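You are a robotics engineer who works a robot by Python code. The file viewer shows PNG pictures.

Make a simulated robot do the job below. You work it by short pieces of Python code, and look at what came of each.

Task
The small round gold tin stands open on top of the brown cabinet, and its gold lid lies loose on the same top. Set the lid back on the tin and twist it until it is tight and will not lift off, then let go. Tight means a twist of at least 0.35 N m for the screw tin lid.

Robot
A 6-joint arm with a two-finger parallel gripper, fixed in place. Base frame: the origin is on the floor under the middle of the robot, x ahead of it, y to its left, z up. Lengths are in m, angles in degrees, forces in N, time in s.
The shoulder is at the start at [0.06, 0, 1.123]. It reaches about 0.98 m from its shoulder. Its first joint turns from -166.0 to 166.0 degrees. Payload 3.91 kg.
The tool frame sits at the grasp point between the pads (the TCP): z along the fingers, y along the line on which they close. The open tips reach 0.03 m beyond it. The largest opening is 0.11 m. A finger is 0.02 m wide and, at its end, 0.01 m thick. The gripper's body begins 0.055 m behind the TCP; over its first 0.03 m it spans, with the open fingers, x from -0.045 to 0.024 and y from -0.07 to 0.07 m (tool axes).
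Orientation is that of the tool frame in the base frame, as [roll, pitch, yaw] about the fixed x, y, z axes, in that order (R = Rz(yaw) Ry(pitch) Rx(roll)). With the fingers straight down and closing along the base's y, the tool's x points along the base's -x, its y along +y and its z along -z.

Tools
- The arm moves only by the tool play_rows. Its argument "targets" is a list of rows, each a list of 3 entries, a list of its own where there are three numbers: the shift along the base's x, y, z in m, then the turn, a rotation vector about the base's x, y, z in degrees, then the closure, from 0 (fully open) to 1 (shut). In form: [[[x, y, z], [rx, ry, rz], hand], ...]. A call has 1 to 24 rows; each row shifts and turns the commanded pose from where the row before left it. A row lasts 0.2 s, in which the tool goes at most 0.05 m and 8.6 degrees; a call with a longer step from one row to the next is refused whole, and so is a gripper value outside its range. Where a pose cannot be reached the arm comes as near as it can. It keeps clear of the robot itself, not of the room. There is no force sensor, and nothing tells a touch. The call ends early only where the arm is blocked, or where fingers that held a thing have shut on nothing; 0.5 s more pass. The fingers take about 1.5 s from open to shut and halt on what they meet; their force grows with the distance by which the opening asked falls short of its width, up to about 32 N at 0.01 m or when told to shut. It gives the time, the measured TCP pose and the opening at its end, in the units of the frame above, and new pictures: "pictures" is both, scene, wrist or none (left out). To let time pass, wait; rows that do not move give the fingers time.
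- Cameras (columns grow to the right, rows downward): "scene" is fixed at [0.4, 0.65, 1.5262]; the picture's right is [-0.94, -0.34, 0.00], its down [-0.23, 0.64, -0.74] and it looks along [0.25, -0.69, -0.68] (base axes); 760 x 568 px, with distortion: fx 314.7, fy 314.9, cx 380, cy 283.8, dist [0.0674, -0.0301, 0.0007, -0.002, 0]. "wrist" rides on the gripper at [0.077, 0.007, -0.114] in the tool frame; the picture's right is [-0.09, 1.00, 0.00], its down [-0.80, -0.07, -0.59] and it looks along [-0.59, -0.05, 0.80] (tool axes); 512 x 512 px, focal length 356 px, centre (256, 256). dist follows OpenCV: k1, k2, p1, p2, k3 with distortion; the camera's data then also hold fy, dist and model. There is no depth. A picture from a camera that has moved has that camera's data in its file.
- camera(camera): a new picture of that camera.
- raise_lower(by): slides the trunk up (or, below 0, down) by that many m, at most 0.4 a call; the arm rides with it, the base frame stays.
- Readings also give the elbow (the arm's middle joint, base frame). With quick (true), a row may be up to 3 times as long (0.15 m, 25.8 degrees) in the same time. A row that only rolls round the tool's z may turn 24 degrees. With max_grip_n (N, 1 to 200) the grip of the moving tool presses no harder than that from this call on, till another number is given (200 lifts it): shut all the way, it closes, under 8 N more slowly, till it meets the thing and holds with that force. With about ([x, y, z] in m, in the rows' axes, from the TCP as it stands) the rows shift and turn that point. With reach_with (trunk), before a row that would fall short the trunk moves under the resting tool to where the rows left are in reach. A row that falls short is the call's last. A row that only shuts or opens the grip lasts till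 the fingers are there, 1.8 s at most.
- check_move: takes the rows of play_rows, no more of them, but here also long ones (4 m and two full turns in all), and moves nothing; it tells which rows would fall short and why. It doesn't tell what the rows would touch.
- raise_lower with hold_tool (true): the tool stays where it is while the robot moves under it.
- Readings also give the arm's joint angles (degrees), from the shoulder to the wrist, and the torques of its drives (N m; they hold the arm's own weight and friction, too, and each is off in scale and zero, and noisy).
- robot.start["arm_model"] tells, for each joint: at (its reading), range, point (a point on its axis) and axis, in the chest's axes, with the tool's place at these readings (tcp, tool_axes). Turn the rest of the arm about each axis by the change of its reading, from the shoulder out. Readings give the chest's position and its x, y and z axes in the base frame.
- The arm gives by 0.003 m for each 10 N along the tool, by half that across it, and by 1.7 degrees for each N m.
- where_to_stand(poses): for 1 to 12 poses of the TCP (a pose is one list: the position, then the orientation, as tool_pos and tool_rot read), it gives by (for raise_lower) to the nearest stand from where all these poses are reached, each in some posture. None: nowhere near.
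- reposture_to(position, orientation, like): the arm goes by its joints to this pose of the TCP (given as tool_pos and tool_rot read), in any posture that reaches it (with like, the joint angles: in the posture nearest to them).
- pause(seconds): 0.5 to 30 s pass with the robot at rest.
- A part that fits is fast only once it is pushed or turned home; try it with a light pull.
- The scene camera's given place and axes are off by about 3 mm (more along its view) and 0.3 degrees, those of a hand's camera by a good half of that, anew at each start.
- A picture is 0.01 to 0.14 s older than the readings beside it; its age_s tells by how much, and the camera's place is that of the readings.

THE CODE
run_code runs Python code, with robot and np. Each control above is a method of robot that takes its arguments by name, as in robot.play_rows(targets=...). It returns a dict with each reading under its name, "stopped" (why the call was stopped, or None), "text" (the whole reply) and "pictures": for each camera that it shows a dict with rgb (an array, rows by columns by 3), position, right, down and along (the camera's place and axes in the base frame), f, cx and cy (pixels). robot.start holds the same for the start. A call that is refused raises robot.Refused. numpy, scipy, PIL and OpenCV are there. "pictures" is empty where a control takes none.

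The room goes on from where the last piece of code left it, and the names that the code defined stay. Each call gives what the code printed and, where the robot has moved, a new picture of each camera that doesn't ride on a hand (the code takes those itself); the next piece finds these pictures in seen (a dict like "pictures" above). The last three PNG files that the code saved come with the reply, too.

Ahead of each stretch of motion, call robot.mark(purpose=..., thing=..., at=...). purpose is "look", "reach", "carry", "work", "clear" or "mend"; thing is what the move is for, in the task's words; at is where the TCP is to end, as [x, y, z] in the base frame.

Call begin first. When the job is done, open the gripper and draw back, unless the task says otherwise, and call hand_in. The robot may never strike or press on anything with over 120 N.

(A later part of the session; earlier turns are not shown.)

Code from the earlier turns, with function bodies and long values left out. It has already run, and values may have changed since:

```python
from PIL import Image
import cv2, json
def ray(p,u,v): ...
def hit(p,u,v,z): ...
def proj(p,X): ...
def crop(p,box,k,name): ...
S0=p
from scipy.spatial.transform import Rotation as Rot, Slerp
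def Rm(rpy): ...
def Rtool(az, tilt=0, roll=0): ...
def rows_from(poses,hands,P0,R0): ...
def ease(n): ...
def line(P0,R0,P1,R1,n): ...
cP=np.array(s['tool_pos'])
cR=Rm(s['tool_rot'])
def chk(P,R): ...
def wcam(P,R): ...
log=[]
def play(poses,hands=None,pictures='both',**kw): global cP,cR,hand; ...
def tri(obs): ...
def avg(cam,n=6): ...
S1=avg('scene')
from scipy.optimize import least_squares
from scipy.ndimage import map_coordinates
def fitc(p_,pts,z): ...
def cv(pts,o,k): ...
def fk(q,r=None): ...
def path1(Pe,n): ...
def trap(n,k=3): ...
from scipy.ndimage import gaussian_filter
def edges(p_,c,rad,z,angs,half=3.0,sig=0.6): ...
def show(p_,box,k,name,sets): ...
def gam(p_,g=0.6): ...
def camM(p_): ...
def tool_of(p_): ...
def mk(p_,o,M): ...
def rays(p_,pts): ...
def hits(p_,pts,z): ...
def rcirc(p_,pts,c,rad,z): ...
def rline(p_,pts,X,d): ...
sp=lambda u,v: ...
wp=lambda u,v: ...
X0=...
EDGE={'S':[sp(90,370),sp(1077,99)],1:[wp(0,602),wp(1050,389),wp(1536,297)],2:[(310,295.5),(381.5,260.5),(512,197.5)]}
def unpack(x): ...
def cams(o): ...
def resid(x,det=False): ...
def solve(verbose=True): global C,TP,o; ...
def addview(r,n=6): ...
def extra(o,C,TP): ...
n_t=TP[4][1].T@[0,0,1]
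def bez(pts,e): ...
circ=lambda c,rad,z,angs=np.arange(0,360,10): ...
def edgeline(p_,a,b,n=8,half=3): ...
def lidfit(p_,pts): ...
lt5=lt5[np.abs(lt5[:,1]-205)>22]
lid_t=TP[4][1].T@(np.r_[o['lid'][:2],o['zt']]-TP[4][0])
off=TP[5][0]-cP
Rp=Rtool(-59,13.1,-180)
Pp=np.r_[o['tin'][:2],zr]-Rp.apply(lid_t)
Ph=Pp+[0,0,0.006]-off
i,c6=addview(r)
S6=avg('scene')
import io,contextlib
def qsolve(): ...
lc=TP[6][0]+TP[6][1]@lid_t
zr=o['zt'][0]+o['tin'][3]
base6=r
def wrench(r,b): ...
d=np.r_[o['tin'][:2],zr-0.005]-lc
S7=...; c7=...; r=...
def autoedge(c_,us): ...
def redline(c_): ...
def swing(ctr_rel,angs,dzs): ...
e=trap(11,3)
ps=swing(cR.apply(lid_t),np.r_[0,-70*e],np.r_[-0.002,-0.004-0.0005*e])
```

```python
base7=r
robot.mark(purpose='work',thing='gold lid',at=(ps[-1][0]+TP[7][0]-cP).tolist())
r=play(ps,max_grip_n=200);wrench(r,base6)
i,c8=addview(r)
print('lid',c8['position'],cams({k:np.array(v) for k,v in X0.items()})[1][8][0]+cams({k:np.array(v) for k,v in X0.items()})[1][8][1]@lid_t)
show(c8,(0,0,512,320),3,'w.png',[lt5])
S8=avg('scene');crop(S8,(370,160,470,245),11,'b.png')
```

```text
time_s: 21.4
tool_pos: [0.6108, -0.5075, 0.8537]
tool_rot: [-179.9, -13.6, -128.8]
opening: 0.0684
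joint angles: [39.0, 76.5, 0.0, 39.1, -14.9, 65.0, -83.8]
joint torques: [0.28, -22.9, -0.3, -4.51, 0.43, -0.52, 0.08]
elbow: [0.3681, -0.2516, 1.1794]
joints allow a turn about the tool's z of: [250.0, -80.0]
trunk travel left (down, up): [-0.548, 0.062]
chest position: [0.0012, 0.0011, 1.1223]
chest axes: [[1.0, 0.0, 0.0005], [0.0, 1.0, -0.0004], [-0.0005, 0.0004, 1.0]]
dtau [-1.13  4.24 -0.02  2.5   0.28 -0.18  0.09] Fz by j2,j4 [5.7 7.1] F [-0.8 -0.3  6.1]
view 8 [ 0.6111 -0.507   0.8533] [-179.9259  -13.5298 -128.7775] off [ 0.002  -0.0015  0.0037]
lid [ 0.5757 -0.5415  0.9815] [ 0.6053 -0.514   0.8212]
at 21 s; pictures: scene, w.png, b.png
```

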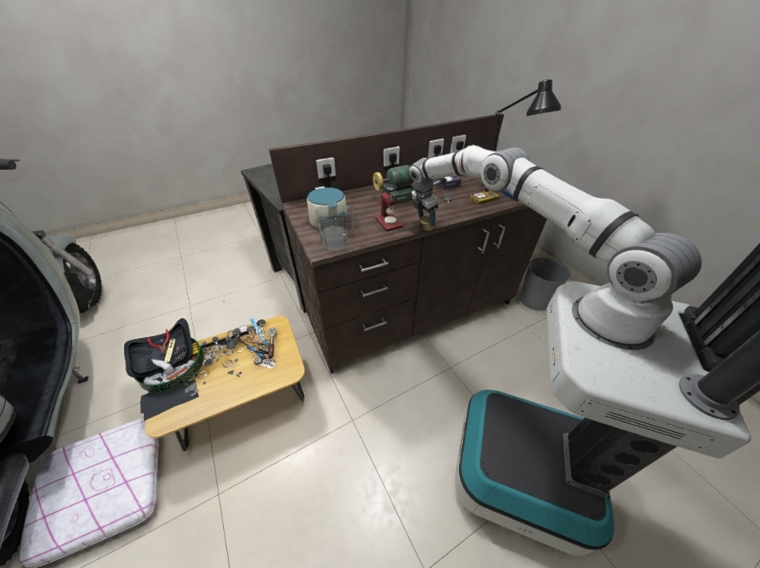

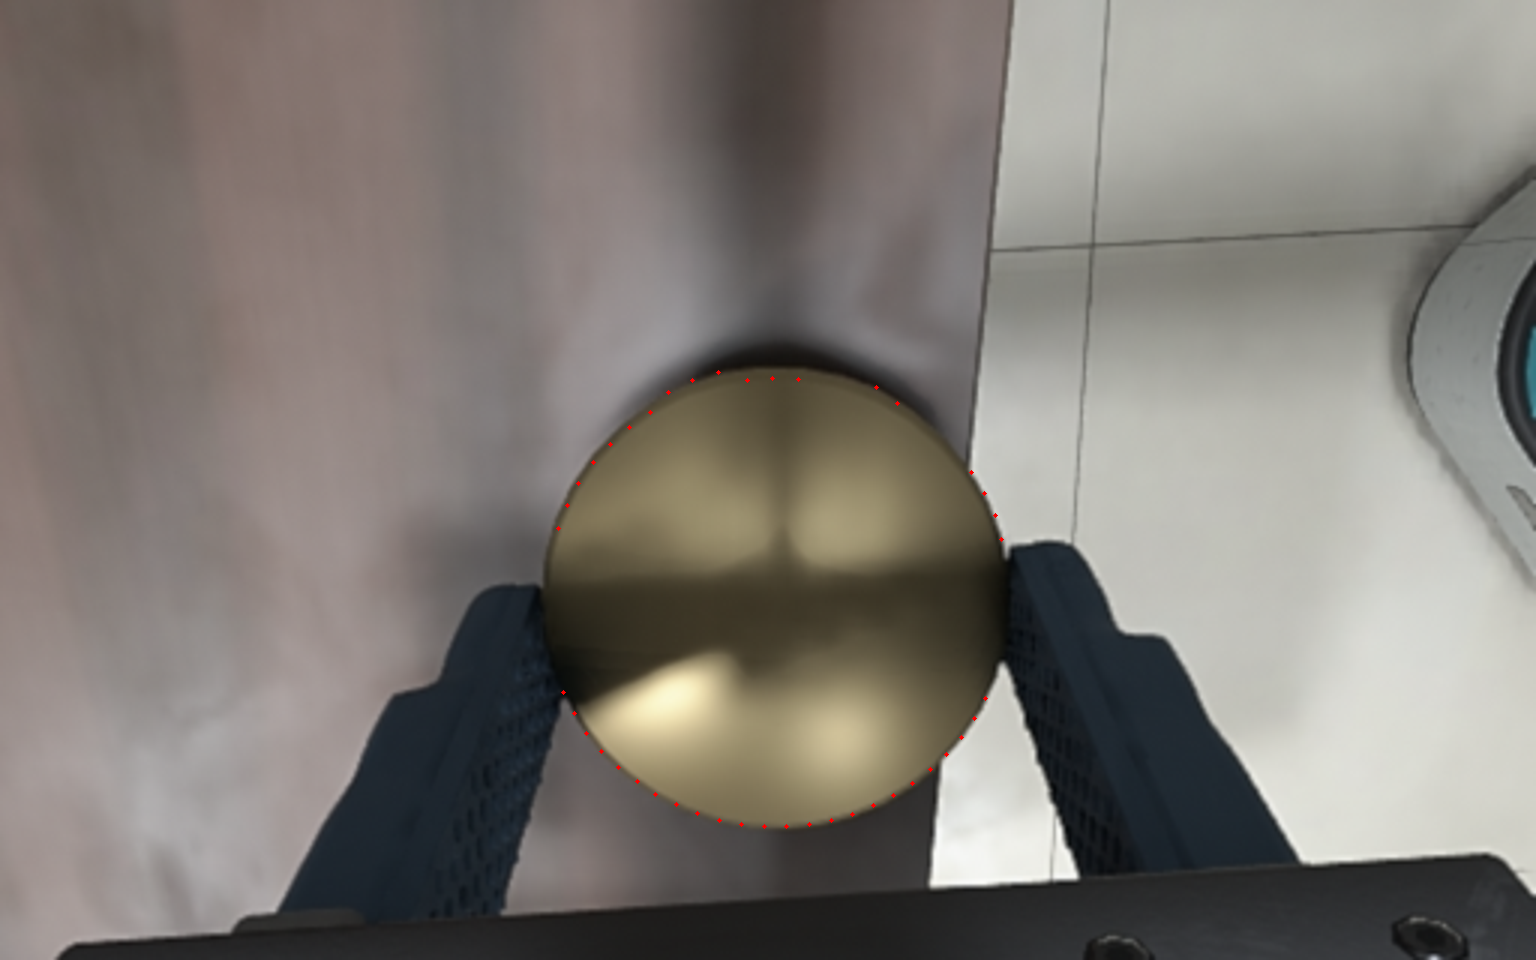

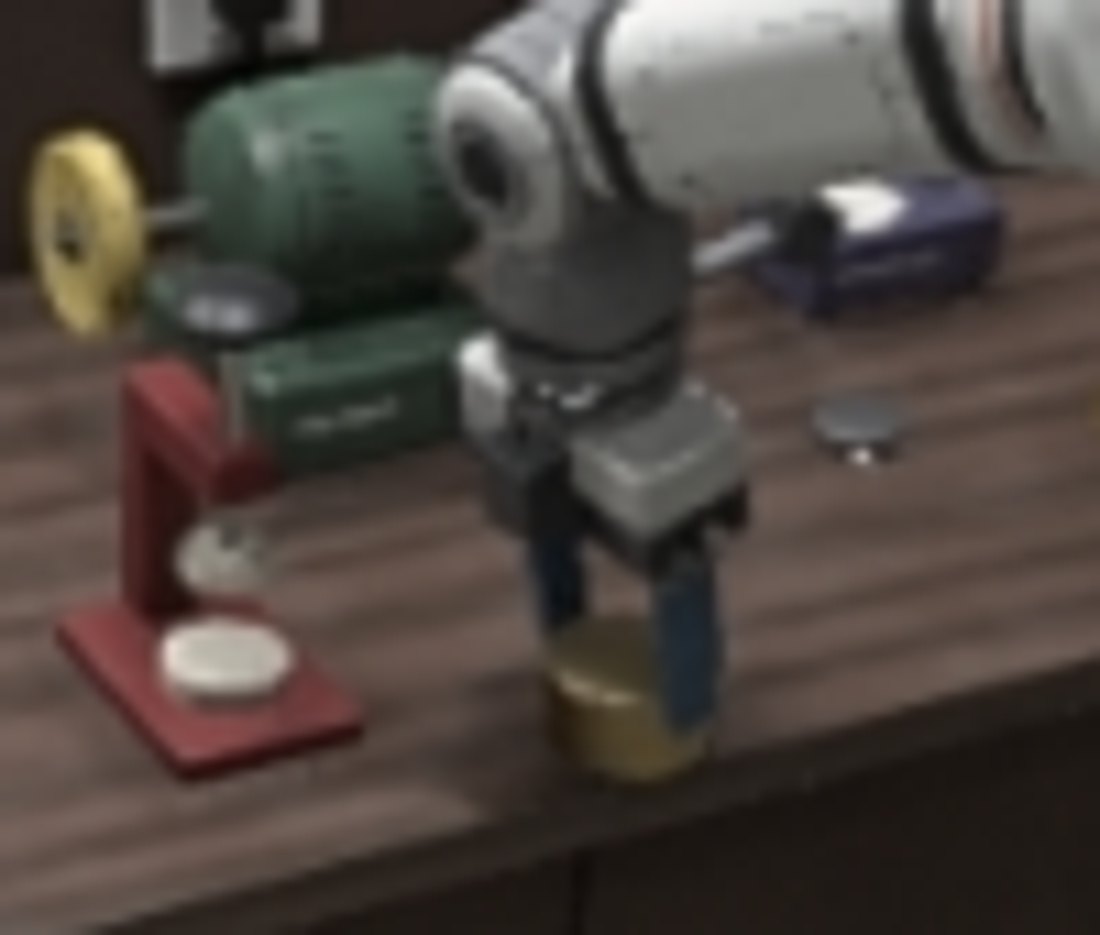

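```python
EDGE[8]=np.r_[edgeline(c8,wp(1014,10),wp(970,440),3),edgeline(c8,wp(939,785),wp(931,875),2)]
qsolve()
ctr=TP[8][0]+TP[8][1]@lid_t;print('lid',ctr)
print('anvil',hit(C['S'],370+226/11,160+652/11,0.82),[hit(C['S'],370+228/11,160+298/11,z) for z in (0.95,0.96,0.97)])
off=np.array([0.0018,-0.0018,0.0012])
U=ctr+[0,0,0.0312]
Ru=Rtool(-58,0,-180)
tip0=cP+cR.apply([0,0,0.03])+[0,0,0.002];tip1=U-off-[0,0,0.03]
ps=[(cP+[0,0,0.001],cR),(cP+[0,0,0.002],cR),(cP+[0,0,0.002],cR)];hs=[1,1,0.2]
for e in trap(11,3):
    R_=Rtool(-129+71*e,13.1*(1-e),-180);ps.append((tip0+(tip1-tip0)*e-R_.apply([0,0,0.03]),R_));hs.append(0.2)
ps=ps[1:];hs=hs[1:]
ck=robot.check_move(targets=rows_from(ps,hs,cP,cR))['text'];print(ck)
if ck.startswith('every'):
    robot.mark(purpose='reach',thing='gold lid',at=U.tolist())
    r=play(ps,hs);base9=r
    i,c9=addview(r)
    lt9=edges(c9,ctr,o['lid'][2],ctr[2]+o['lid'][3],np.arange(0,360,6),5)
    for z in (0.828,0.830,0.832): print(z,fitc(c9,lt9,z))
    show(c9,(100,80,420,320),4,'w.png',[lt9])
    S9=avg('scene');crop(S9,(370,160,470,245),11,'b.png')
```

```text
zt [0.7992] tin [ 0.605  -0.5149  0.0334  0.0287] lid [ 0.5226 -0.664   0.0341  0.0083]
lid [ 0.6053 -0.5141  0.8212]
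anvil [ 0.7601 -0.4842  0.82  ] [array([ 0.7725, -0.5135,  0.95  ]), array([ 0.7661, -0.4935,  0.96  ]), array([ 0.7596, -0.4734,  0.97  ])]
every row is in reach
time_s: 24.7
tool_pos: [0.605, -0.5137, 0.8515]
tool_rot: [179.9, 0.0, -58.0]
opening: 0.0882
joint angles: [43.4, 76.3, 0.0, 38.9, 0.0, 64.7, -165.4]
joint torques: [1.02, -28.99, -0.19, -8.18, 0.19, -0.06, 0.02]
elbow: [0.3487, -0.2724, 1.1833]
joints allow a turn about the tool's z of: [330.0, 0.0]
trunk travel left (down, up): [-0.548, 0.062]
chest position: [0.0021, 0.0005, 1.1223]
chest axes: [[1.0, 0.0, -0.0004], [0.0, 1.0, 0.0002], [0.0004, -0.0002, 1.0]]
view 9 [ 0.6044 -0.5149  0.8519] [179.909   -0.1564 -58.002 ] off [ 0.0009 -0.0026  0.0006]
0.828 (array([ 0.6041, -0.5135,  0.0347]), np.float64(0.0004394584076034749))
0.83 (array([ 0.6046, -0.5145,  0.0342]), np.float64(0.000432850545812474))
0.832 (array([ 0.6052, -0.5155,  0.0337]), np.float64(0.00042624518698046785))
at 25 s; pictures: scene, w.png, b.png
```

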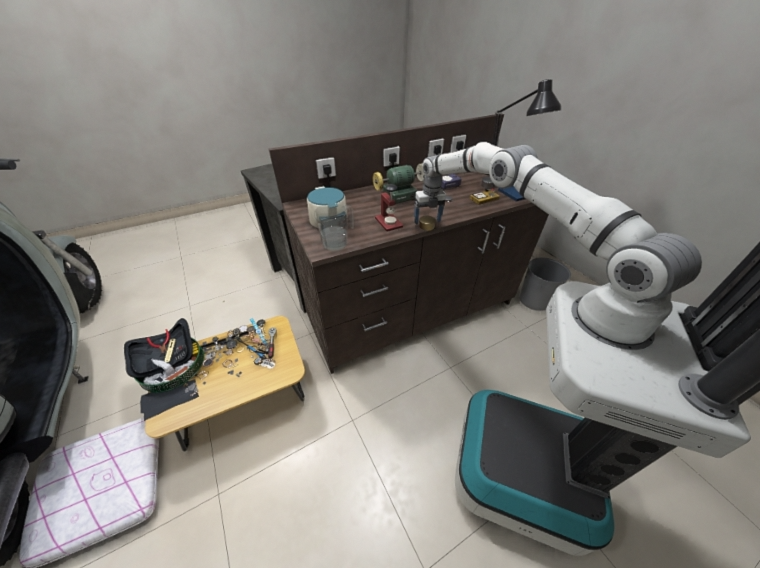

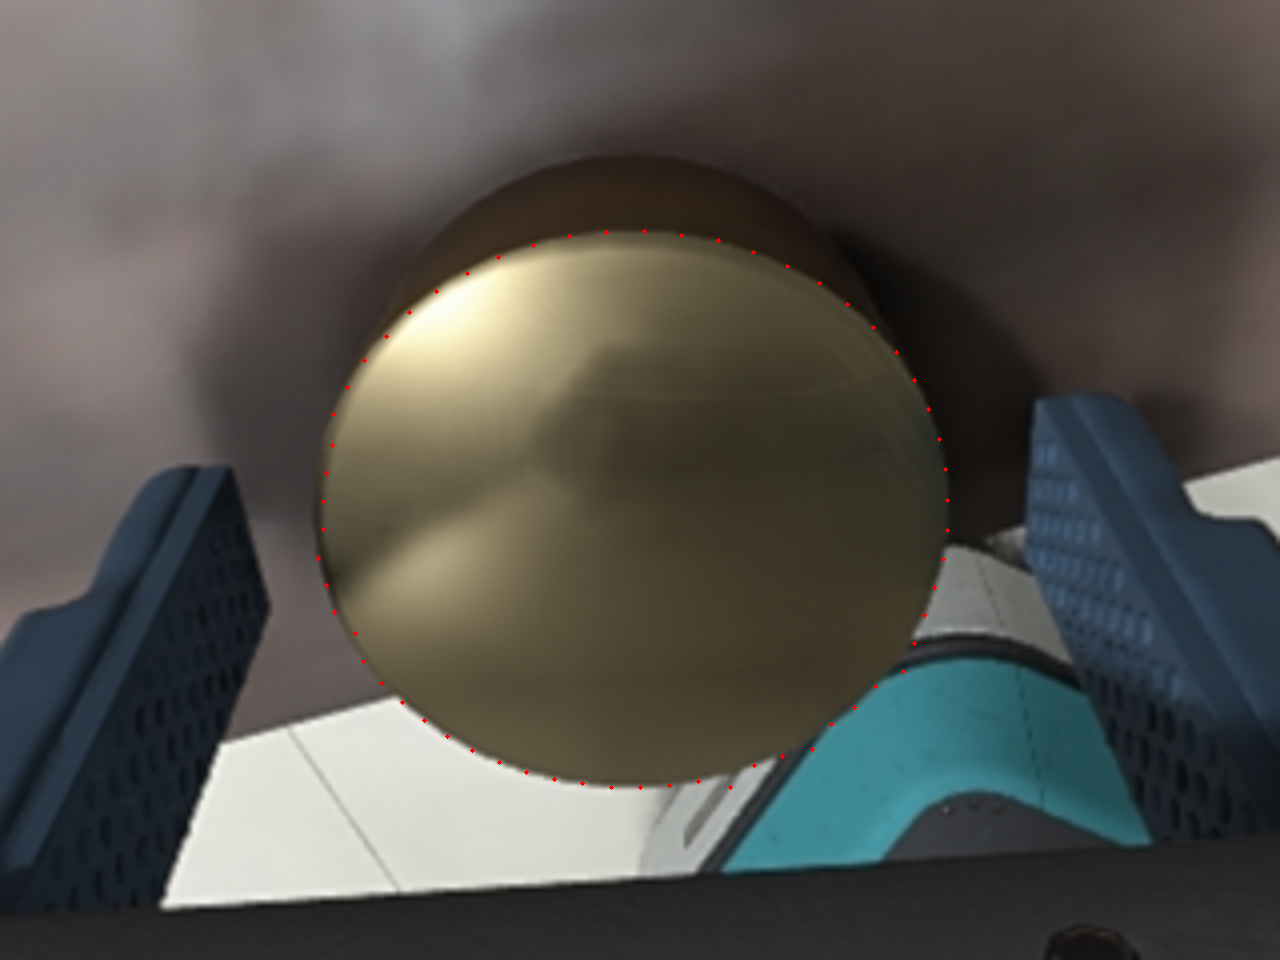

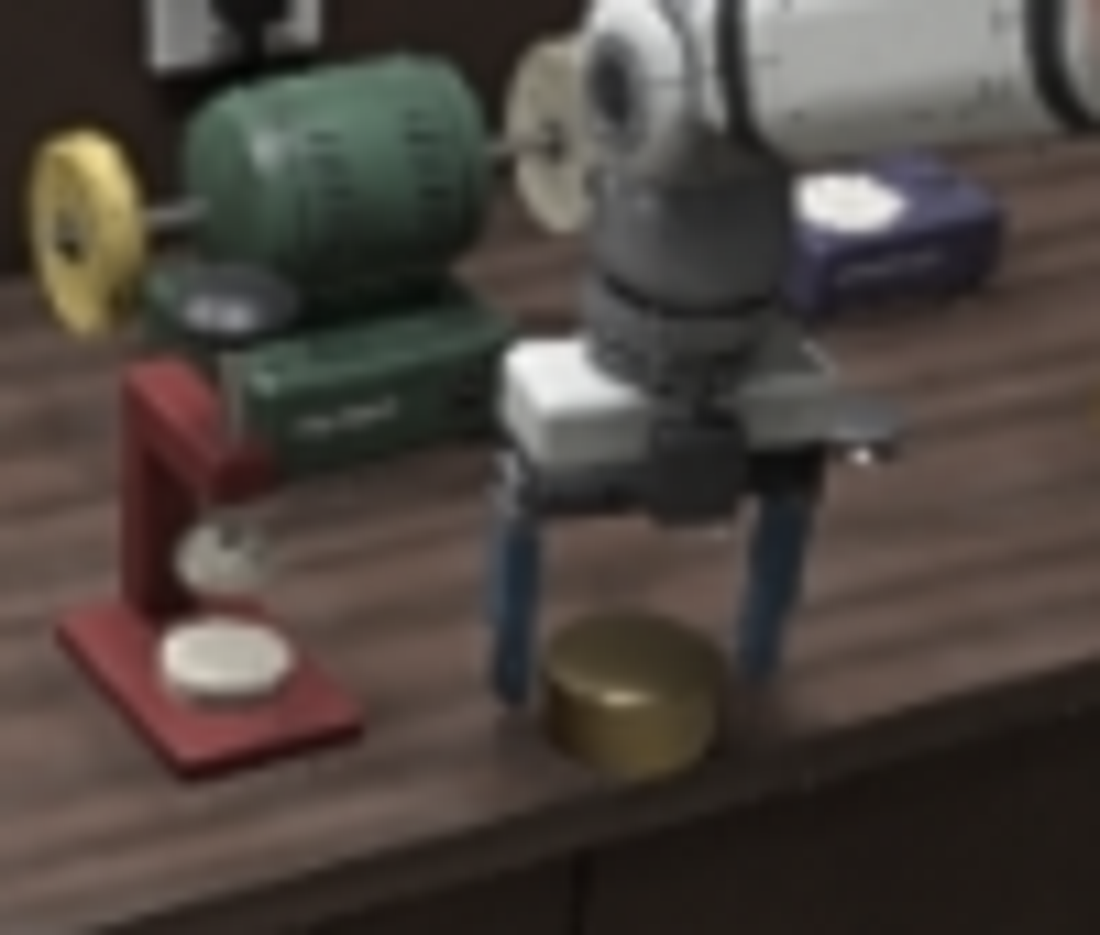

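```python
tw=0.0
def state(r,n=4):
    i,c_=addview(r,n)
    TP_=cams({k:np.array(v) for k,v in X0.items()})[1][i]
    lag=(Rot.from_matrix(TP_[1])*cR.inv()).as_rotvec(degrees=True)
    wrench(r,base9);print('twist',tw,'lag',lag,'read lag',(Rm(r['tool_rot'])*cR.inv()).as_rotvec(degrees=True),'j7 lag',-165.4+tw-r['joint angles'][6]+(r['joint angles'][0]-43.4))
    show(c_,(100,80,420,320),4,'w.png',[lt9])
    return c_
def twist(ang,n,dz=0.0,pre=[],preh=[],k=2):
    global tw
    P_=pre[-1][0] if pre else cP
    ps=pre+[(P_+[0,0,dz*e],Rot.from_euler('z',-ang*e,degrees=True)*cR) for e in trap(n,k)]
    r=play(ps,preh+[1]*n);tw+=ang
    return r
robot.mark(purpose='work',thing='gold lid',at=[0.605,-0.5145,0.851])
zfree=cP[2]
pre=[(cP.copy(),cR),(cP+[0,0,-0.003],cR),(cP+[0,0,-0.006],cR),(cP+[0,0,-0.008],cR)]
r=twist(110,9,pre=pre,preh=[1]*4)
c10=state(r)
```

```text
time_s: 28.1
tool_pos: [0.6048, -0.5156, 0.8513]
tool_rot: [-179.7, 0.1, -167.8]
opening: 0.0685
joint angles: [43.4, 77.0, 0.0, 37.8, -0.2, 65.0, -55.5]
joint torques: [-0.62, -20.28, -0.18, -3.81, 0.69, -0.28, 0.09]
elbow: [0.3489, -0.2738, 1.1761]
joints allow a turn about the tool's z of: [220.0, -110.0]
trunk travel left (down, up): [-0.548, 0.062]
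chest position: [-0.0008, -0.0007, 1.1232]
chest axes: [[1.0, 0.0, 0.0009], [0.0, 1.0, -0.0005], [-0.0009, 0.0005, 1.0]]
view 10 [ 0.6048 -0.5146  0.851 ] [-179.7373   -0.0707 -167.8058] off [ 0.0013 -0.0022  0.0078]
dtau [-1.64  8.71  0.01  4.37  0.5  -0.22  0.07] Fz by j2,j4 [11.6 12.4] F [-2.2 -1.  12.3]
twist 110.0 lag [-0.2717  0.014   0.1944] read lag [-0.2724 -0.1607  0.1997] j7 lag 0.09999999999999432
at 28 s; pictures: scene, w.png
```

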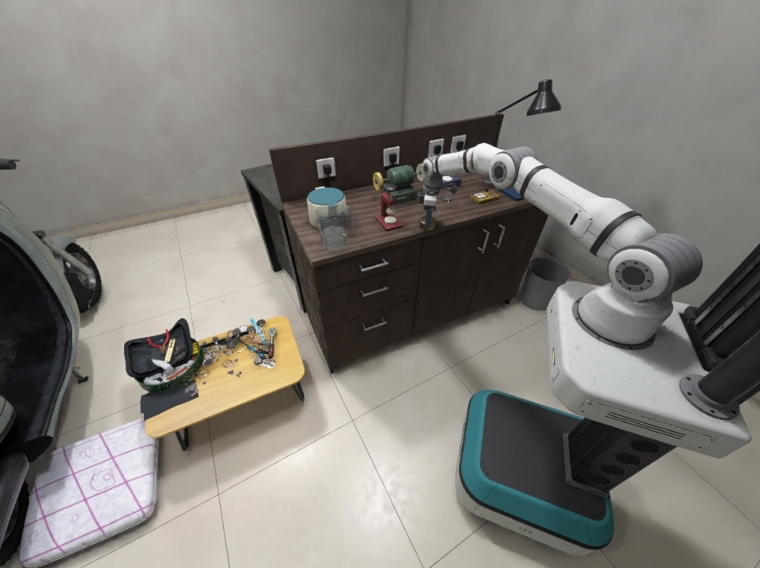

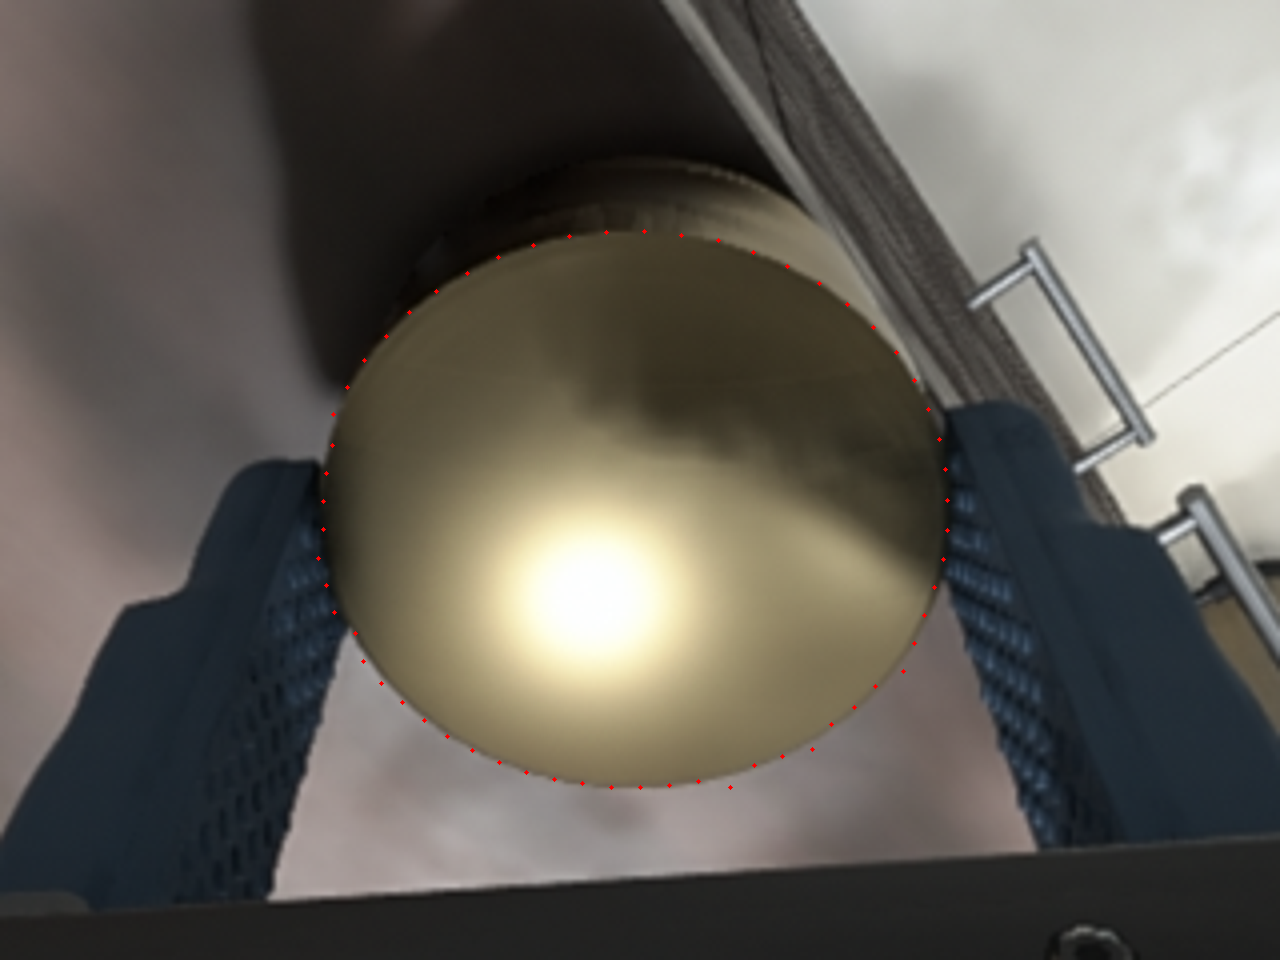

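```python
robot.mark(purpose='work',thing='gold lid',at=[0.605,-0.5145,0.8505])
r=twist(80,7,dz=-0.007)
c11=state(r)
```

```text
time_s: 29.8
tool_pos: [0.605, -0.5154, 0.852]
tool_rot: [180.0, 0.3, 112.8]
opening: 0.0685
joint angles: [43.4, 77.8, 0.0, 36.2, 0.0, 65.8, 23.8]
joint torques: [1.11, -12.28, -0.11, -0.11, 0.48, -0.41, 0.21]
elbow: [0.3492, -0.2725, 1.168]
joints allow a turn about the tool's z of: [140.0, -190.0]
trunk travel left (down, up): [-0.548, 0.062]
chest position: [-0.0016, 0.001, 1.1229]
chest axes: [[1.0, 0.0, 0.0017], [0.0, 1.0, -0.0013], [-0.0017, 0.0013, 1.0]]
view 11 [ 0.6061 -0.5142  0.8519] [179.9336   0.1954 112.674 ] off [ 0.0026 -0.0018  0.0156]
dtau [ 0.09 16.71  0.08  8.07  0.29 -0.35  0.19] Fz by j2,j4 [22.2 22.7] F [-1.5  0.6 23.1]
twist 190.0 lag [-0.1555 -0.1357  0.6741] read lag [-0.2774 -0.1143  0.8   ] j7 lag 0.7999999999999936
at 30 s; pictures: scene, w.png
```

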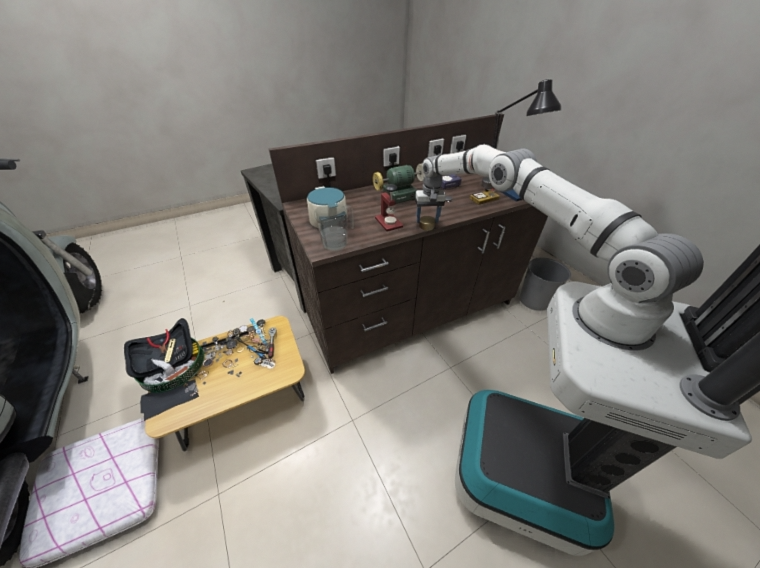

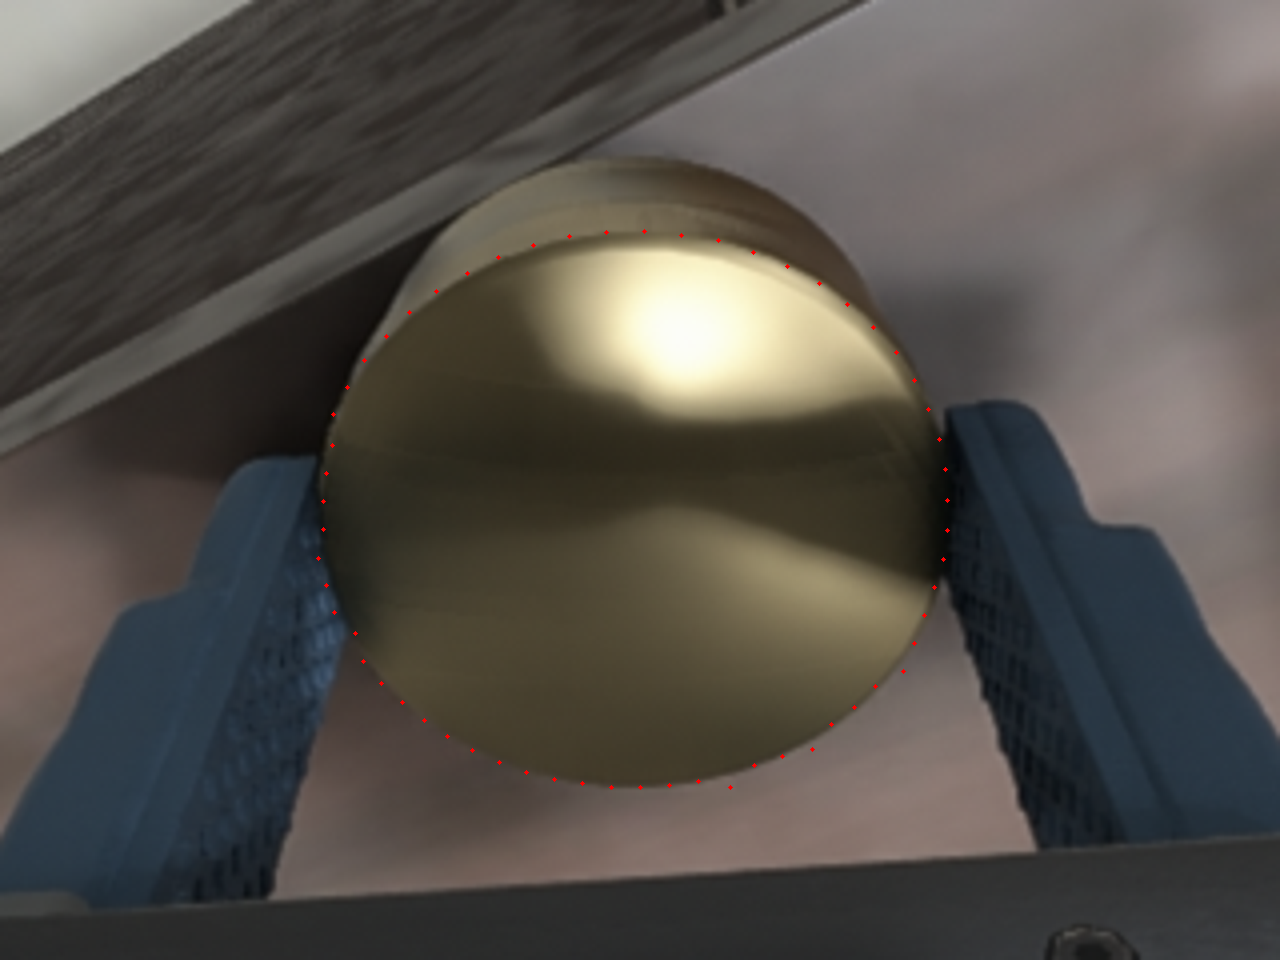

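```python
robot.mark(purpose='work',thing='gold lid',at=[0.605,-0.5145,0.8505])
r=twist(35,5,dz=-0.002,pre=[(cP+[0,0,-0.003],cR),(cP+[0,0,-0.006],cR)],preh=[1,1])
c12=state(r)
```

```text
time_s: 31.5
tool_pos: [0.6071, -0.5155, 0.8499]
tool_rot: [179.4, 0.6, 77.9]
opening: 0.0685
joint angles: [43.2, 78.1, 0.0, 36.0, -0.2, 65.2, 58.9]
joint torques: [0.69, -3.26, -0.31, 4.96, 0.65, 0.06, 0.29]
elbow: [0.3475, -0.2761, 1.1681]
joints allow a turn about the tool's z of: [110.0, -230.0]
trunk travel left (down, up): [-0.548, 0.062]
chest position: [-0.0015, 0.0019, 1.1217]
chest axes: [[1.0, 0.0, 0.0025], [0.0, 1.0, -0.002], [-0.0025, 0.002, 1.0]]
view 12 [ 0.6072 -0.5155  0.849 ] [179.4061   0.534   77.9494] off [ 0.0037 -0.0032  0.0207]
dtau [-0.33 25.73 -0.12 13.14  0.46  0.12  0.27] Fz by j2,j4 [34.  36.8] F [-0.7 -1.  34.6]
twist 225.0 lag [-0.65   -0.4639  0.9522] read lag [-0.716  -0.4553  0.9031] j7 lag 0.5
at 31 s; pictures: scene, w.png
```

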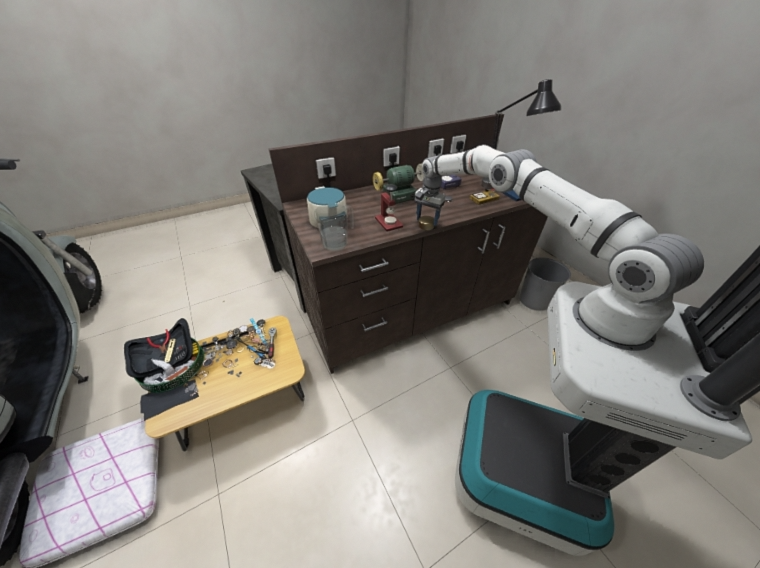

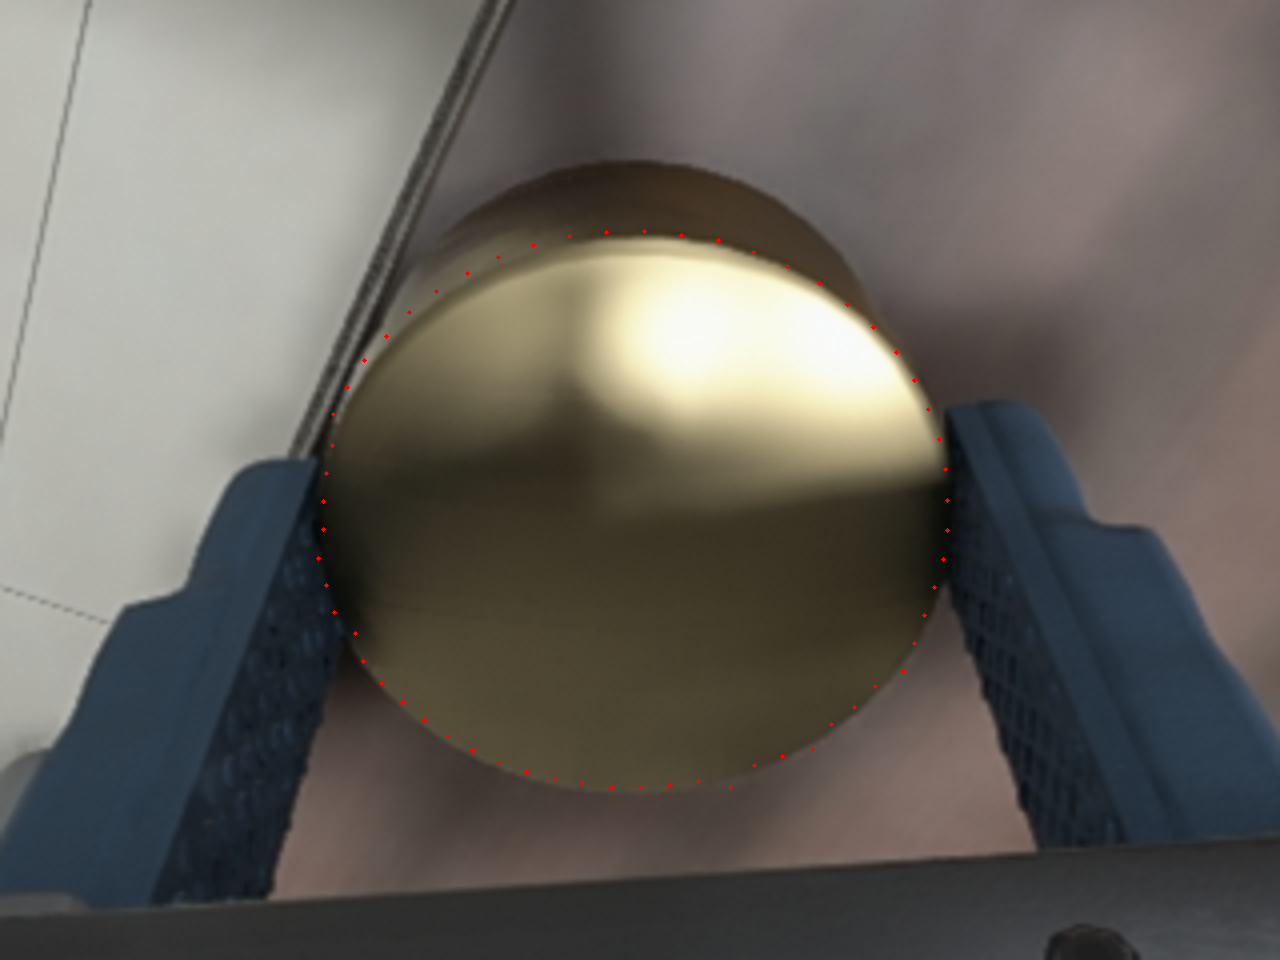

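```python
Call,TPall=cams({k:np.array(v) for k,v in X0.items()})
def fine(p_,c,rad,z,angs,half=2.5):
    img=gaussian_filter(p_['rgb'].astype(float),(0.8,0.8,0));out=[]
    for a in np.radians(angs):
        d=np.array([np.cos(a),np.sin(a),0]);tn=np.array([-d[1],d[0],0]);X=np.array([c[0],c[1],z])+rad*d
        u0,u1=proj(p_,np.array([X,X+0.001*tn]));t_=(u1-u0)/np.linalg.norm(u1-u0);n=np.array([t_[1],-t_[0]])
        ts=np.arange(-half,half+.01,0.02);q=u0+ts[:,None]*n
        pr=np.stack([map_coordinates(img[...,k],[q[:,1]-.5,q[:,0]-.5],order=3,prefilter=False) for k in range(3)],1)
        g=np.linalg.norm(np.gradient(pr,axis=0),axis=1);w_=np.clip(g-0.6*g.max(),0,None);out.append((q*w_[:,None]).sum(0)/w_.sum())
    return np.array(out)
def spec(p_,c,rad,z,angs,name):
    for it in range(2):
        pts=fine(p_,c,rad,z,angs,4 if it==0 else 2);f,_=fitc(p_,pts,z);c,rad=f[:2],f[2]
    X=hits(p_,pts,z)[:,:2]-c;th=np.unwrap(np.arctan2(X[:,1],X[:,0]));rr=np.linalg.norm(X,axis=1)*1000
    rr=rr-np.polyval(np.polyfit(th-th.mean(),rr,5),th-th.mean());rr=np.clip(rr,-.15,.15)
    S={N:2*np.mean(rr*np.exp(-1j*N*th)) for N in (24,32,36,40,48,56,64,72,96)}
    print(name,round(rr.std(),3),{N:(round(abs(v),3),int(np.degrees(np.angle(v)))) for N,v in S.items()}.__repr__().replace('np.float64',''))
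for i_ in (5,6,7):
    l=TPall[i_][0]+TPall[i_][1]@lid_t;spec(Call[i_],l,0.0343,l[2]+0.008,np.arange(90,185,0.5),f'lid{i_}')
for i_,az in ((9,-58),(10,-168),(11,112),(12,77)):
    spec(Call[i_],TPall[i_][0],0.033,0.7992,np.arange(az-45,az+45,0.5),f'tin{i_}')
ims=[np.array(Image.fromarray(gam(Call[i_],0.55)['rgb']).crop((180,110,340,175)).resize((1280,520),Image.BICUBIC)) for i_ in (9,10,11,12)]
Image.fromarray(np.vstack(ims[:2])).save('a.png');Image.fromarray(np.vstack(ims[2:])).save('b.png')
print([x['joint torques'][6] for x in log])
```

```text
lid5 0.035 {24: ((0.012), -146), 32: ((0.006), 20), 36: ((0.005), 27), 40: ((0.038), 79), 48: ((0.002), 142), 56: ((0.011), -20), 64: ((0.004), -138), 72: ((0.003), 29), 96: ((0.002), -58)}
lid6 0.036 {24: ((0.012), 120), 32: ((0.008), -45), 36: ((0.007), -77), 40: ((0.038), -73), 48: ((0.01), -7), 56: ((0.008), 133), 64: ((0.005), -24), 72: ((0.003), -174), 96: ((0.004), -30)}
lid7 0.033 {24: ((0.003), -1), 32: ((0.002), 49), 36: ((0.008), 11), 40: ((0.032), -56), 48: ((0.003), 155), 56: ((0.009), -50), 64: ((0.008), -147), 72: ((0.005), 90), 96: ((0.004), 126)}
tin9 0.037 {24: ((0.011), -119), 32: ((0.003), -108), 36: ((0.011), 178), 40: ((0.027), 48), 48: ((0.016), 60), 56: ((0.005), 7), 64: ((0.008), 106), 72: ((0.009), 21), 96: ((0.006), -61)}
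tin10 0.121 {24: ((0.025), 92), 32: ((0.03), 9), 36: ((0.024), 20), 40: ((0.014), 133), 48: ((0.032), -74), 56: ((0.014), -137), 64: ((0.009), 0), 72: ((0.017), 12), 96: ((0.02), 121)}
tin11 0.069 {24: ((0.032), 32), 32: ((0.005), 56), 36: ((0.017), 21), 40: ((0.027), 9), 48: ((0.008), 154), 56: ((0.017), -74), 64: ((0.006), 117), 72: ((0.009), -86), 96: ((0.008), 67)}
tin12 0.062 {24: ((0.01), 91), 32: ((0.015), -155), 36: ((0.016), 112), 40: ((0.038), 73), 48: ((0.009), 107), 56: ((0.017), 106), 64: ((0.011), -88), 72: ((0.012), 55), 96: ((0.011), 56)}
[-0.09, 0.04, -0.06, -0.05, -0.07, -0.01, -0.06, 0.08, 0.02, 0.09, 0.21, 0.29]
at 31 s; pictures: a.png, b.png
```

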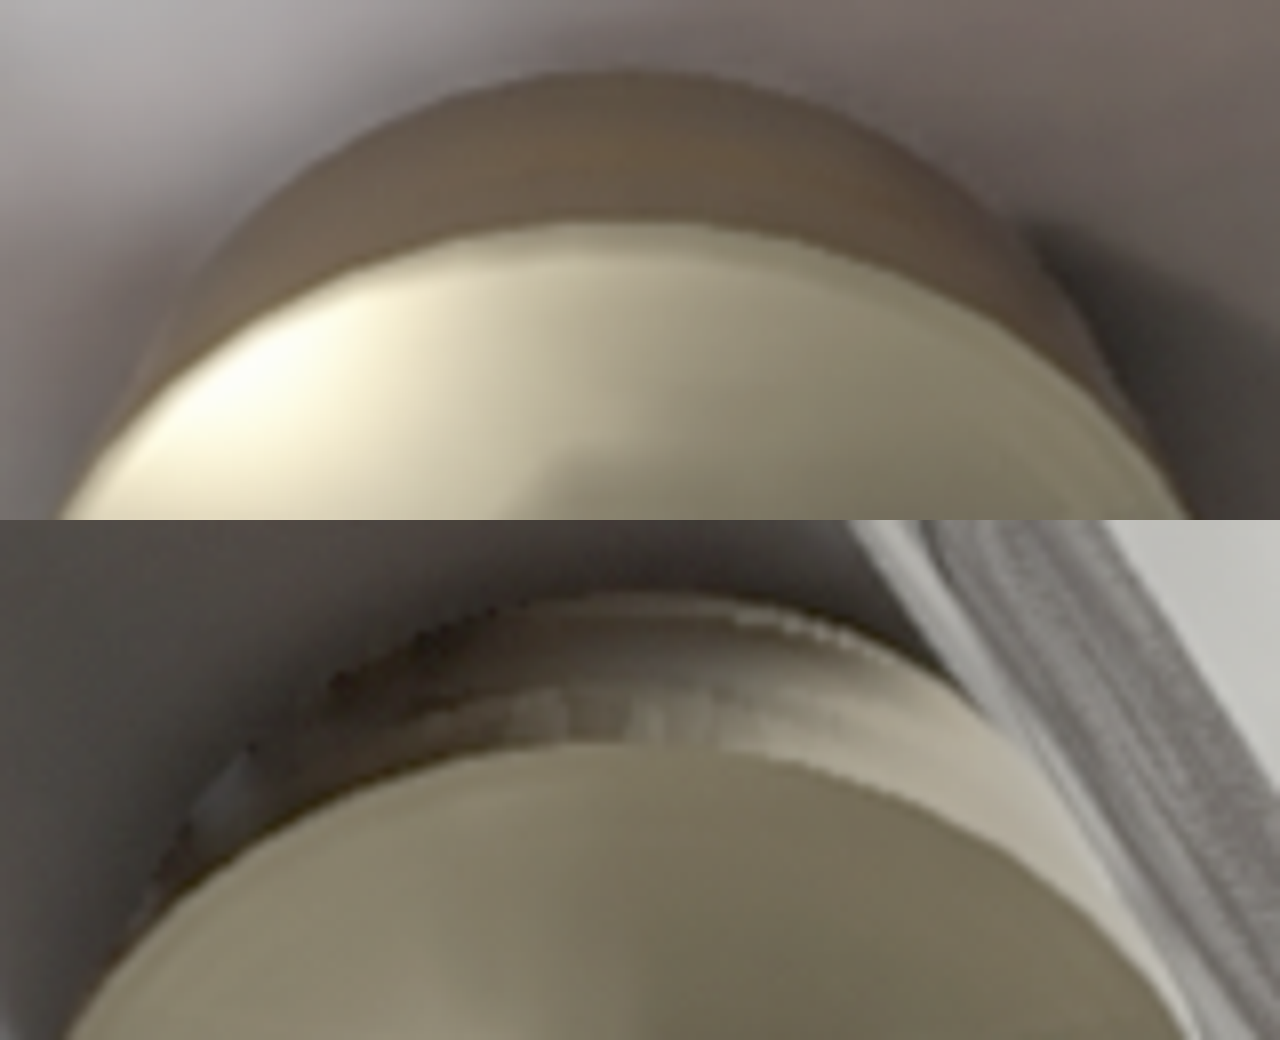

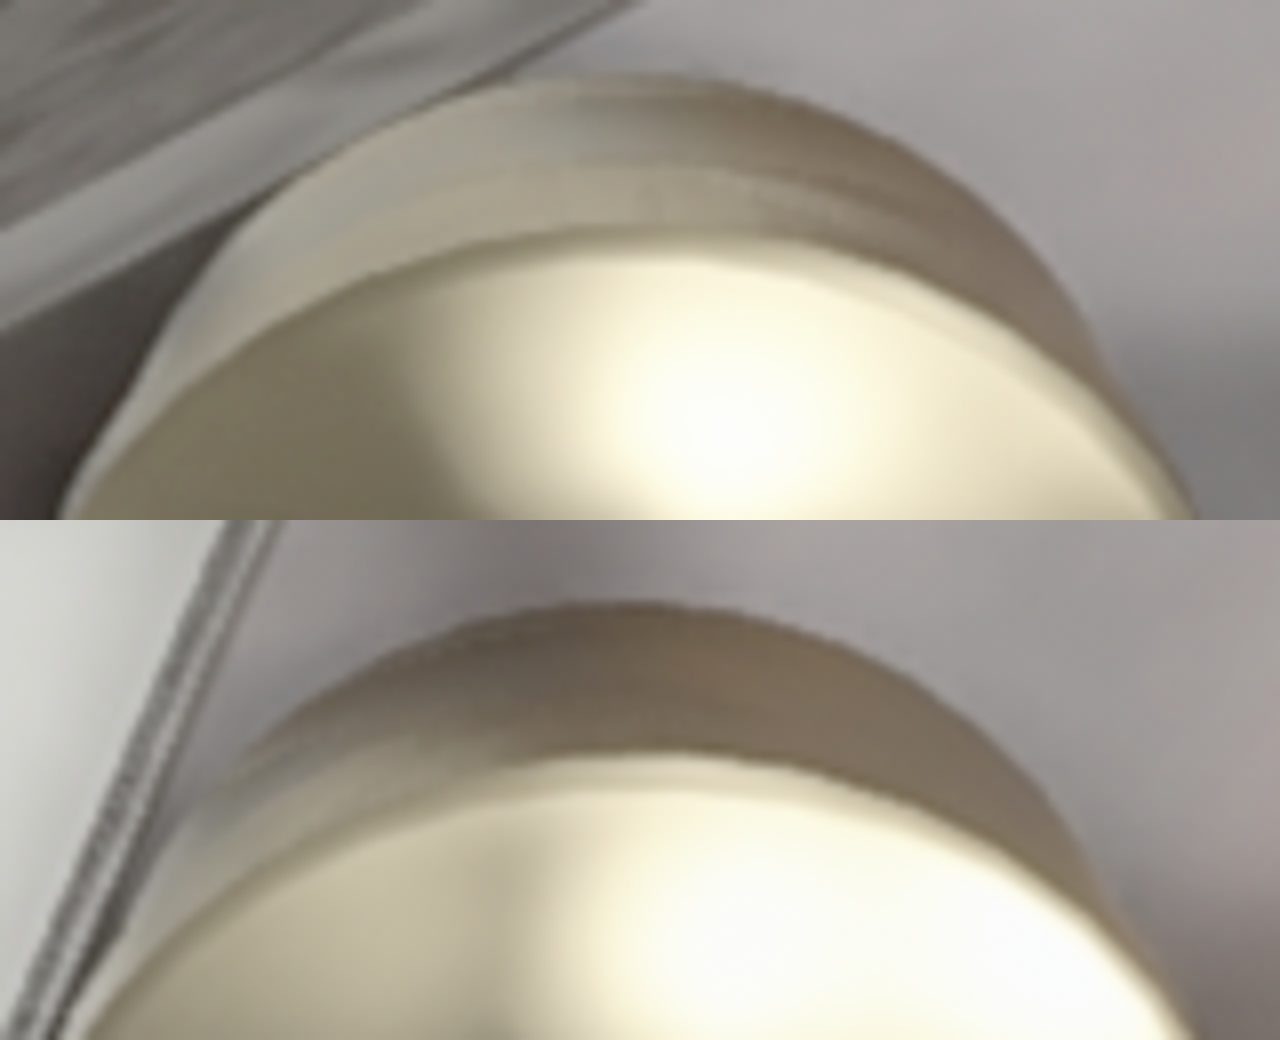

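```python
def fine2(p_,c,rad,z,angs,half=2.5):
    img=gaussian_filter((p_['rgb'].astype(float)/255)**1.0,(0.7,0.7,0));out=[];gs=[]
    for a in np.radians(angs):
        d=np.array([np.cos(a),np.sin(a),0]);tn=np.array([-d[1],d[0],0]);X=np.array([c[0],c[1],z])+rad*d
        u0,u1=proj(p_,np.array([X,X+0.001*tn]));t_=(u1-u0)/np.linalg.norm(u1-u0);n=np.array([t_[1],-t_[0]])
        ts=np.arange(-half,half+.01,0.04);q=u0+ts[:,None]*n
        pr=np.stack([map_coordinates(img[...,k],[q[:,1]-.5,q[:,0]-.5],order=3,prefilter=False) for k in range(3)],1)
        g=np.linalg.norm(np.gradient(pr,axis=0),axis=1);w_=np.clip(g-0.7*g.max(),0,None);out.append((q*w_[:,None]).sum(0)/w_.sum());gs.append(g.max()*25)
    return np.array(out),np.array(gs)
def phase(p_,c0_,rad,z,angs):
    c=np.array(c0_[:2])
    for it in range(3):
        pts,g=fine2(p_,c,rad,z,angs,3 if it==0 else 1.8);f,_=fitc(p_,pts,z);c,rad=f[:2],f[2]
    X=hits(p_,pts,z)[:,:2];Y=X-c0_[:2];th=np.unwrap(np.arctan2(Y[:,1],Y[:,0]));rr=(np.linalg.norm(X-c,axis=1)-rad)*1000
    t=(th-th.mean())/(np.ptp(th)/2);A=np.c_[np.cos(40*th),-np.sin(40*th),np.polynomial.legendre.legvander(t,8)]
    f=least_squares(lambda a:A@a-rr,np.zeros(A.shape[1]),loss='cauchy',f_scale=0.025)
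    return round(float(np.hypot(*f.x[:2])),3),int(np.degrees(np.arctan2(f.x[1],f.x[0]))),round(float(np.median(abs(f.fun))),3),(np.degrees(th),rr-A[:,2:]@f.x[2:]),pts
def marks(i_,plot=None):
    Call,TPall=cams({k:np.array(v) for k,v in X0.items()});p_=Call[i_];P,M=TPall[i_];az=np.degrees(np.arctan2(M[1,0],M[0,0]))
    z=P[2]-0.0217;c=(P+M@[0,0,0.0217])[:2];rad=0.0342
    an=np.r_[np.arange(-60,60,2),np.arange(120,240,2)]+az
    for it in range(3):
        pts,g=fine2(p_,c,rad,z,an,2.5);f,_=fitc(p_,pts,z);z=p_['position'][2]-(p_['position'][2]-z)*0.0342/f[2];f,_=fitc(p_,pts,z);c=f[:2]
    a=phase(p_,c,0.0342,z,np.arange(125,235,.5)+az);b=phase(p_,c,0.033,z-0.031,np.arange(-48,48,.5)+az)
    hh=least_squares(lambda h:np.linalg.norm(hits(p_,b[4],z-h[0])[:,:2]-c,axis=1)-0.033,[0.031],loss='soft_l1',f_scale=0.0002).x[0]
    w_=lambda x:int((x+180)%360-180)
    print(i_,'az %.1f'%az,'c',c,'z %.4f rel %.4f h %.4f'%(z,P[2]-z,hh),'| lid',a[:3],'in hand',w_(a[1]+40*az),'| tin',b[:3],'in hand',w_(b[1]+40*az))
    return b[3]
img=np.full((800,1200,3),255,np.uint8)
for n_,i_ in enumerate((9,10,11,12)):
    th,rr=marks(i_)
    x=(th-th[0])*12;cv2.polylines(img,[np.c_[x,100+200*n_-np.clip(rr,-.15,.15)*600].astype(np.int32)],False,(0,0,0),2)
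    for g in np.arange(np.ceil(th[0]/9)*9,th[-1],9): cv2.line(img,(int((g-th[0])*12),10+200*n_),(int((g-th[0])*12),190+200*n_),(255,0,0),1)
Image.fromarray(img).save('a.png')
print('tin at first',phase(Call[5],o['tin'][:2],0.033,0.7992,np.arange(-130,-50,.5))[:3])
```

```text
9 az -58.0 c [ 0.6045 -0.5145] z 0.8299 rel 0.0219 h 0.0306 | lid (0.043, -145, 0.026) in hand 54 | tin (0.025, 29, 0.021) in hand -131
10 az -167.8 c [ 0.6049 -0.5149] z 0.8296 rel 0.0214 h 0.0295 | lid (0.039, -102, 0.024) in hand 25 | tin (0.011, -28, 0.047) in hand 99
11 az 112.7 c [ 0.6061 -0.5148] z 0.8298 rel 0.0221 h 0.0298 | lid (0.034, 176, 0.022) in hand 2 | tin (0.022, 60, 0.017) in hand -113
12 az 77.9 c [ 0.6069 -0.5163] z 0.8280 rel 0.0209 h 0.0294 | lid (0.039, 132, 0.025) in hand 9 | tin (0.047, 92, 0.018) in hand -30
tin at first (0.026, 102, 0.033)
at 31 s; pictures: a.png
```

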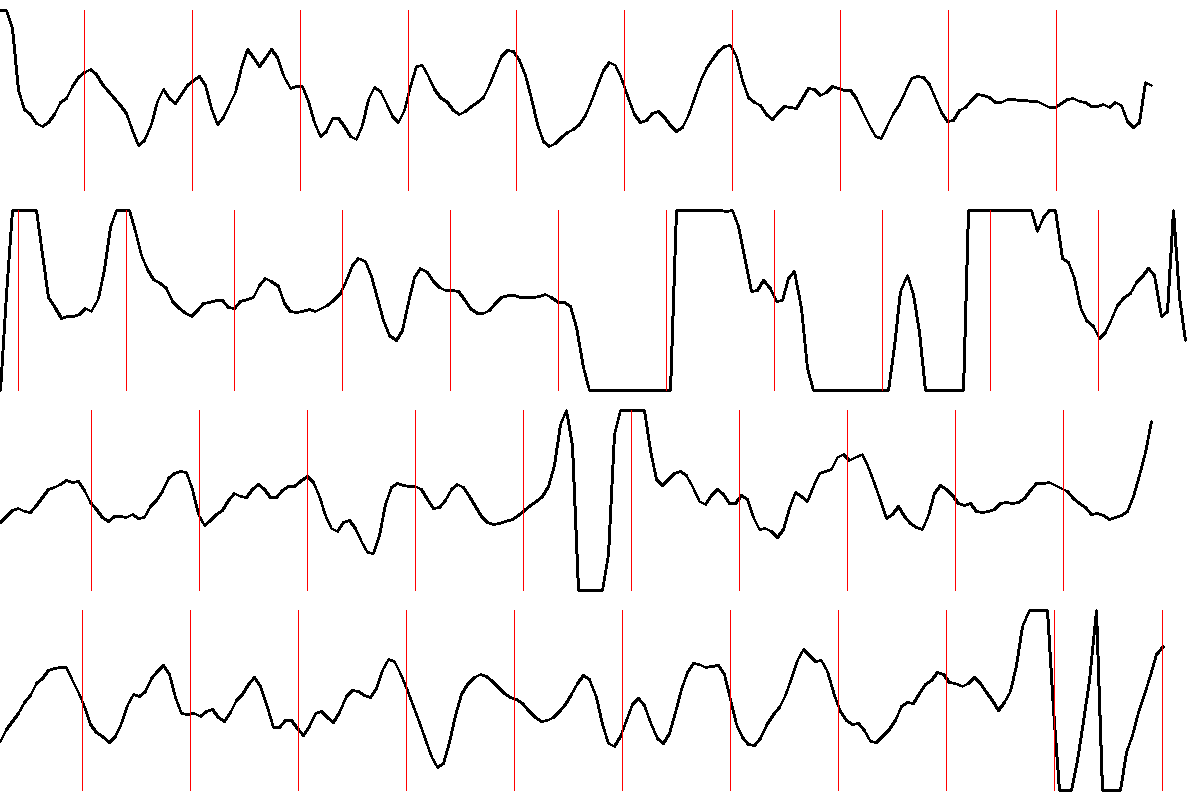

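```python
robot.mark(purpose='work',thing='gold lid',at=[0.606,-0.5155,0.850])
r=twist(40.5,5)
c13=state(r);_=marks(13)
S13=avg('scene',3);crop(S13,(370,150,470,245),10,'b.png')
```

```text
time_s: 32.8
tool_pos: [0.6068, -0.5154, 0.8496]
tool_rot: [179.3, 0.0, 37.5]
opening: 0.0684
joint angles: [43.3, 78.2, 0.0, 35.8, -0.1, 65.5, 99.4]
joint torques: [1.12, -4.2, -0.28, 4.19, 0.39, -0.01, 0.3]
elbow: [0.3499, -0.2752, 1.167]
joints allow a turn about the tool's z of: [70.0, -270.0]
trunk travel left (down, up): [-0.548, 0.062]
chest position: [-0.0014, 0.0018, 1.1217]
chest axes: [[1.0, 0.0, 0.0024], [0.0, 1.0, -0.0019], [-0.0024, 0.0019, 1.0]]
view 13 [ 0.6068 -0.5165  0.8495] [179.369   -0.0477  37.2965] off [ 0.0033 -0.0041  0.0212]
dtau [ 0.1  24.79 -0.09 12.37  0.2   0.05  0.28] Fz by j2,j4 [32.8 34.7] F [-0.2 -0.3 33.3]
twist 265.5 lag [-0.476  -0.417   0.7962] read lag [-0.5591 -0.4213  1.    ] j7 lag 0.5999999999999872
13 az 37.3 c [ 0.6065 -0.5169] z 0.8291 rel 0.0203 h 0.0289 | lid (0.053, -75, 0.027) in hand -23 | tin (0.032, -115, 0.014) in hand -63
at 33 s; pictures: scene, w.png, b.png
```

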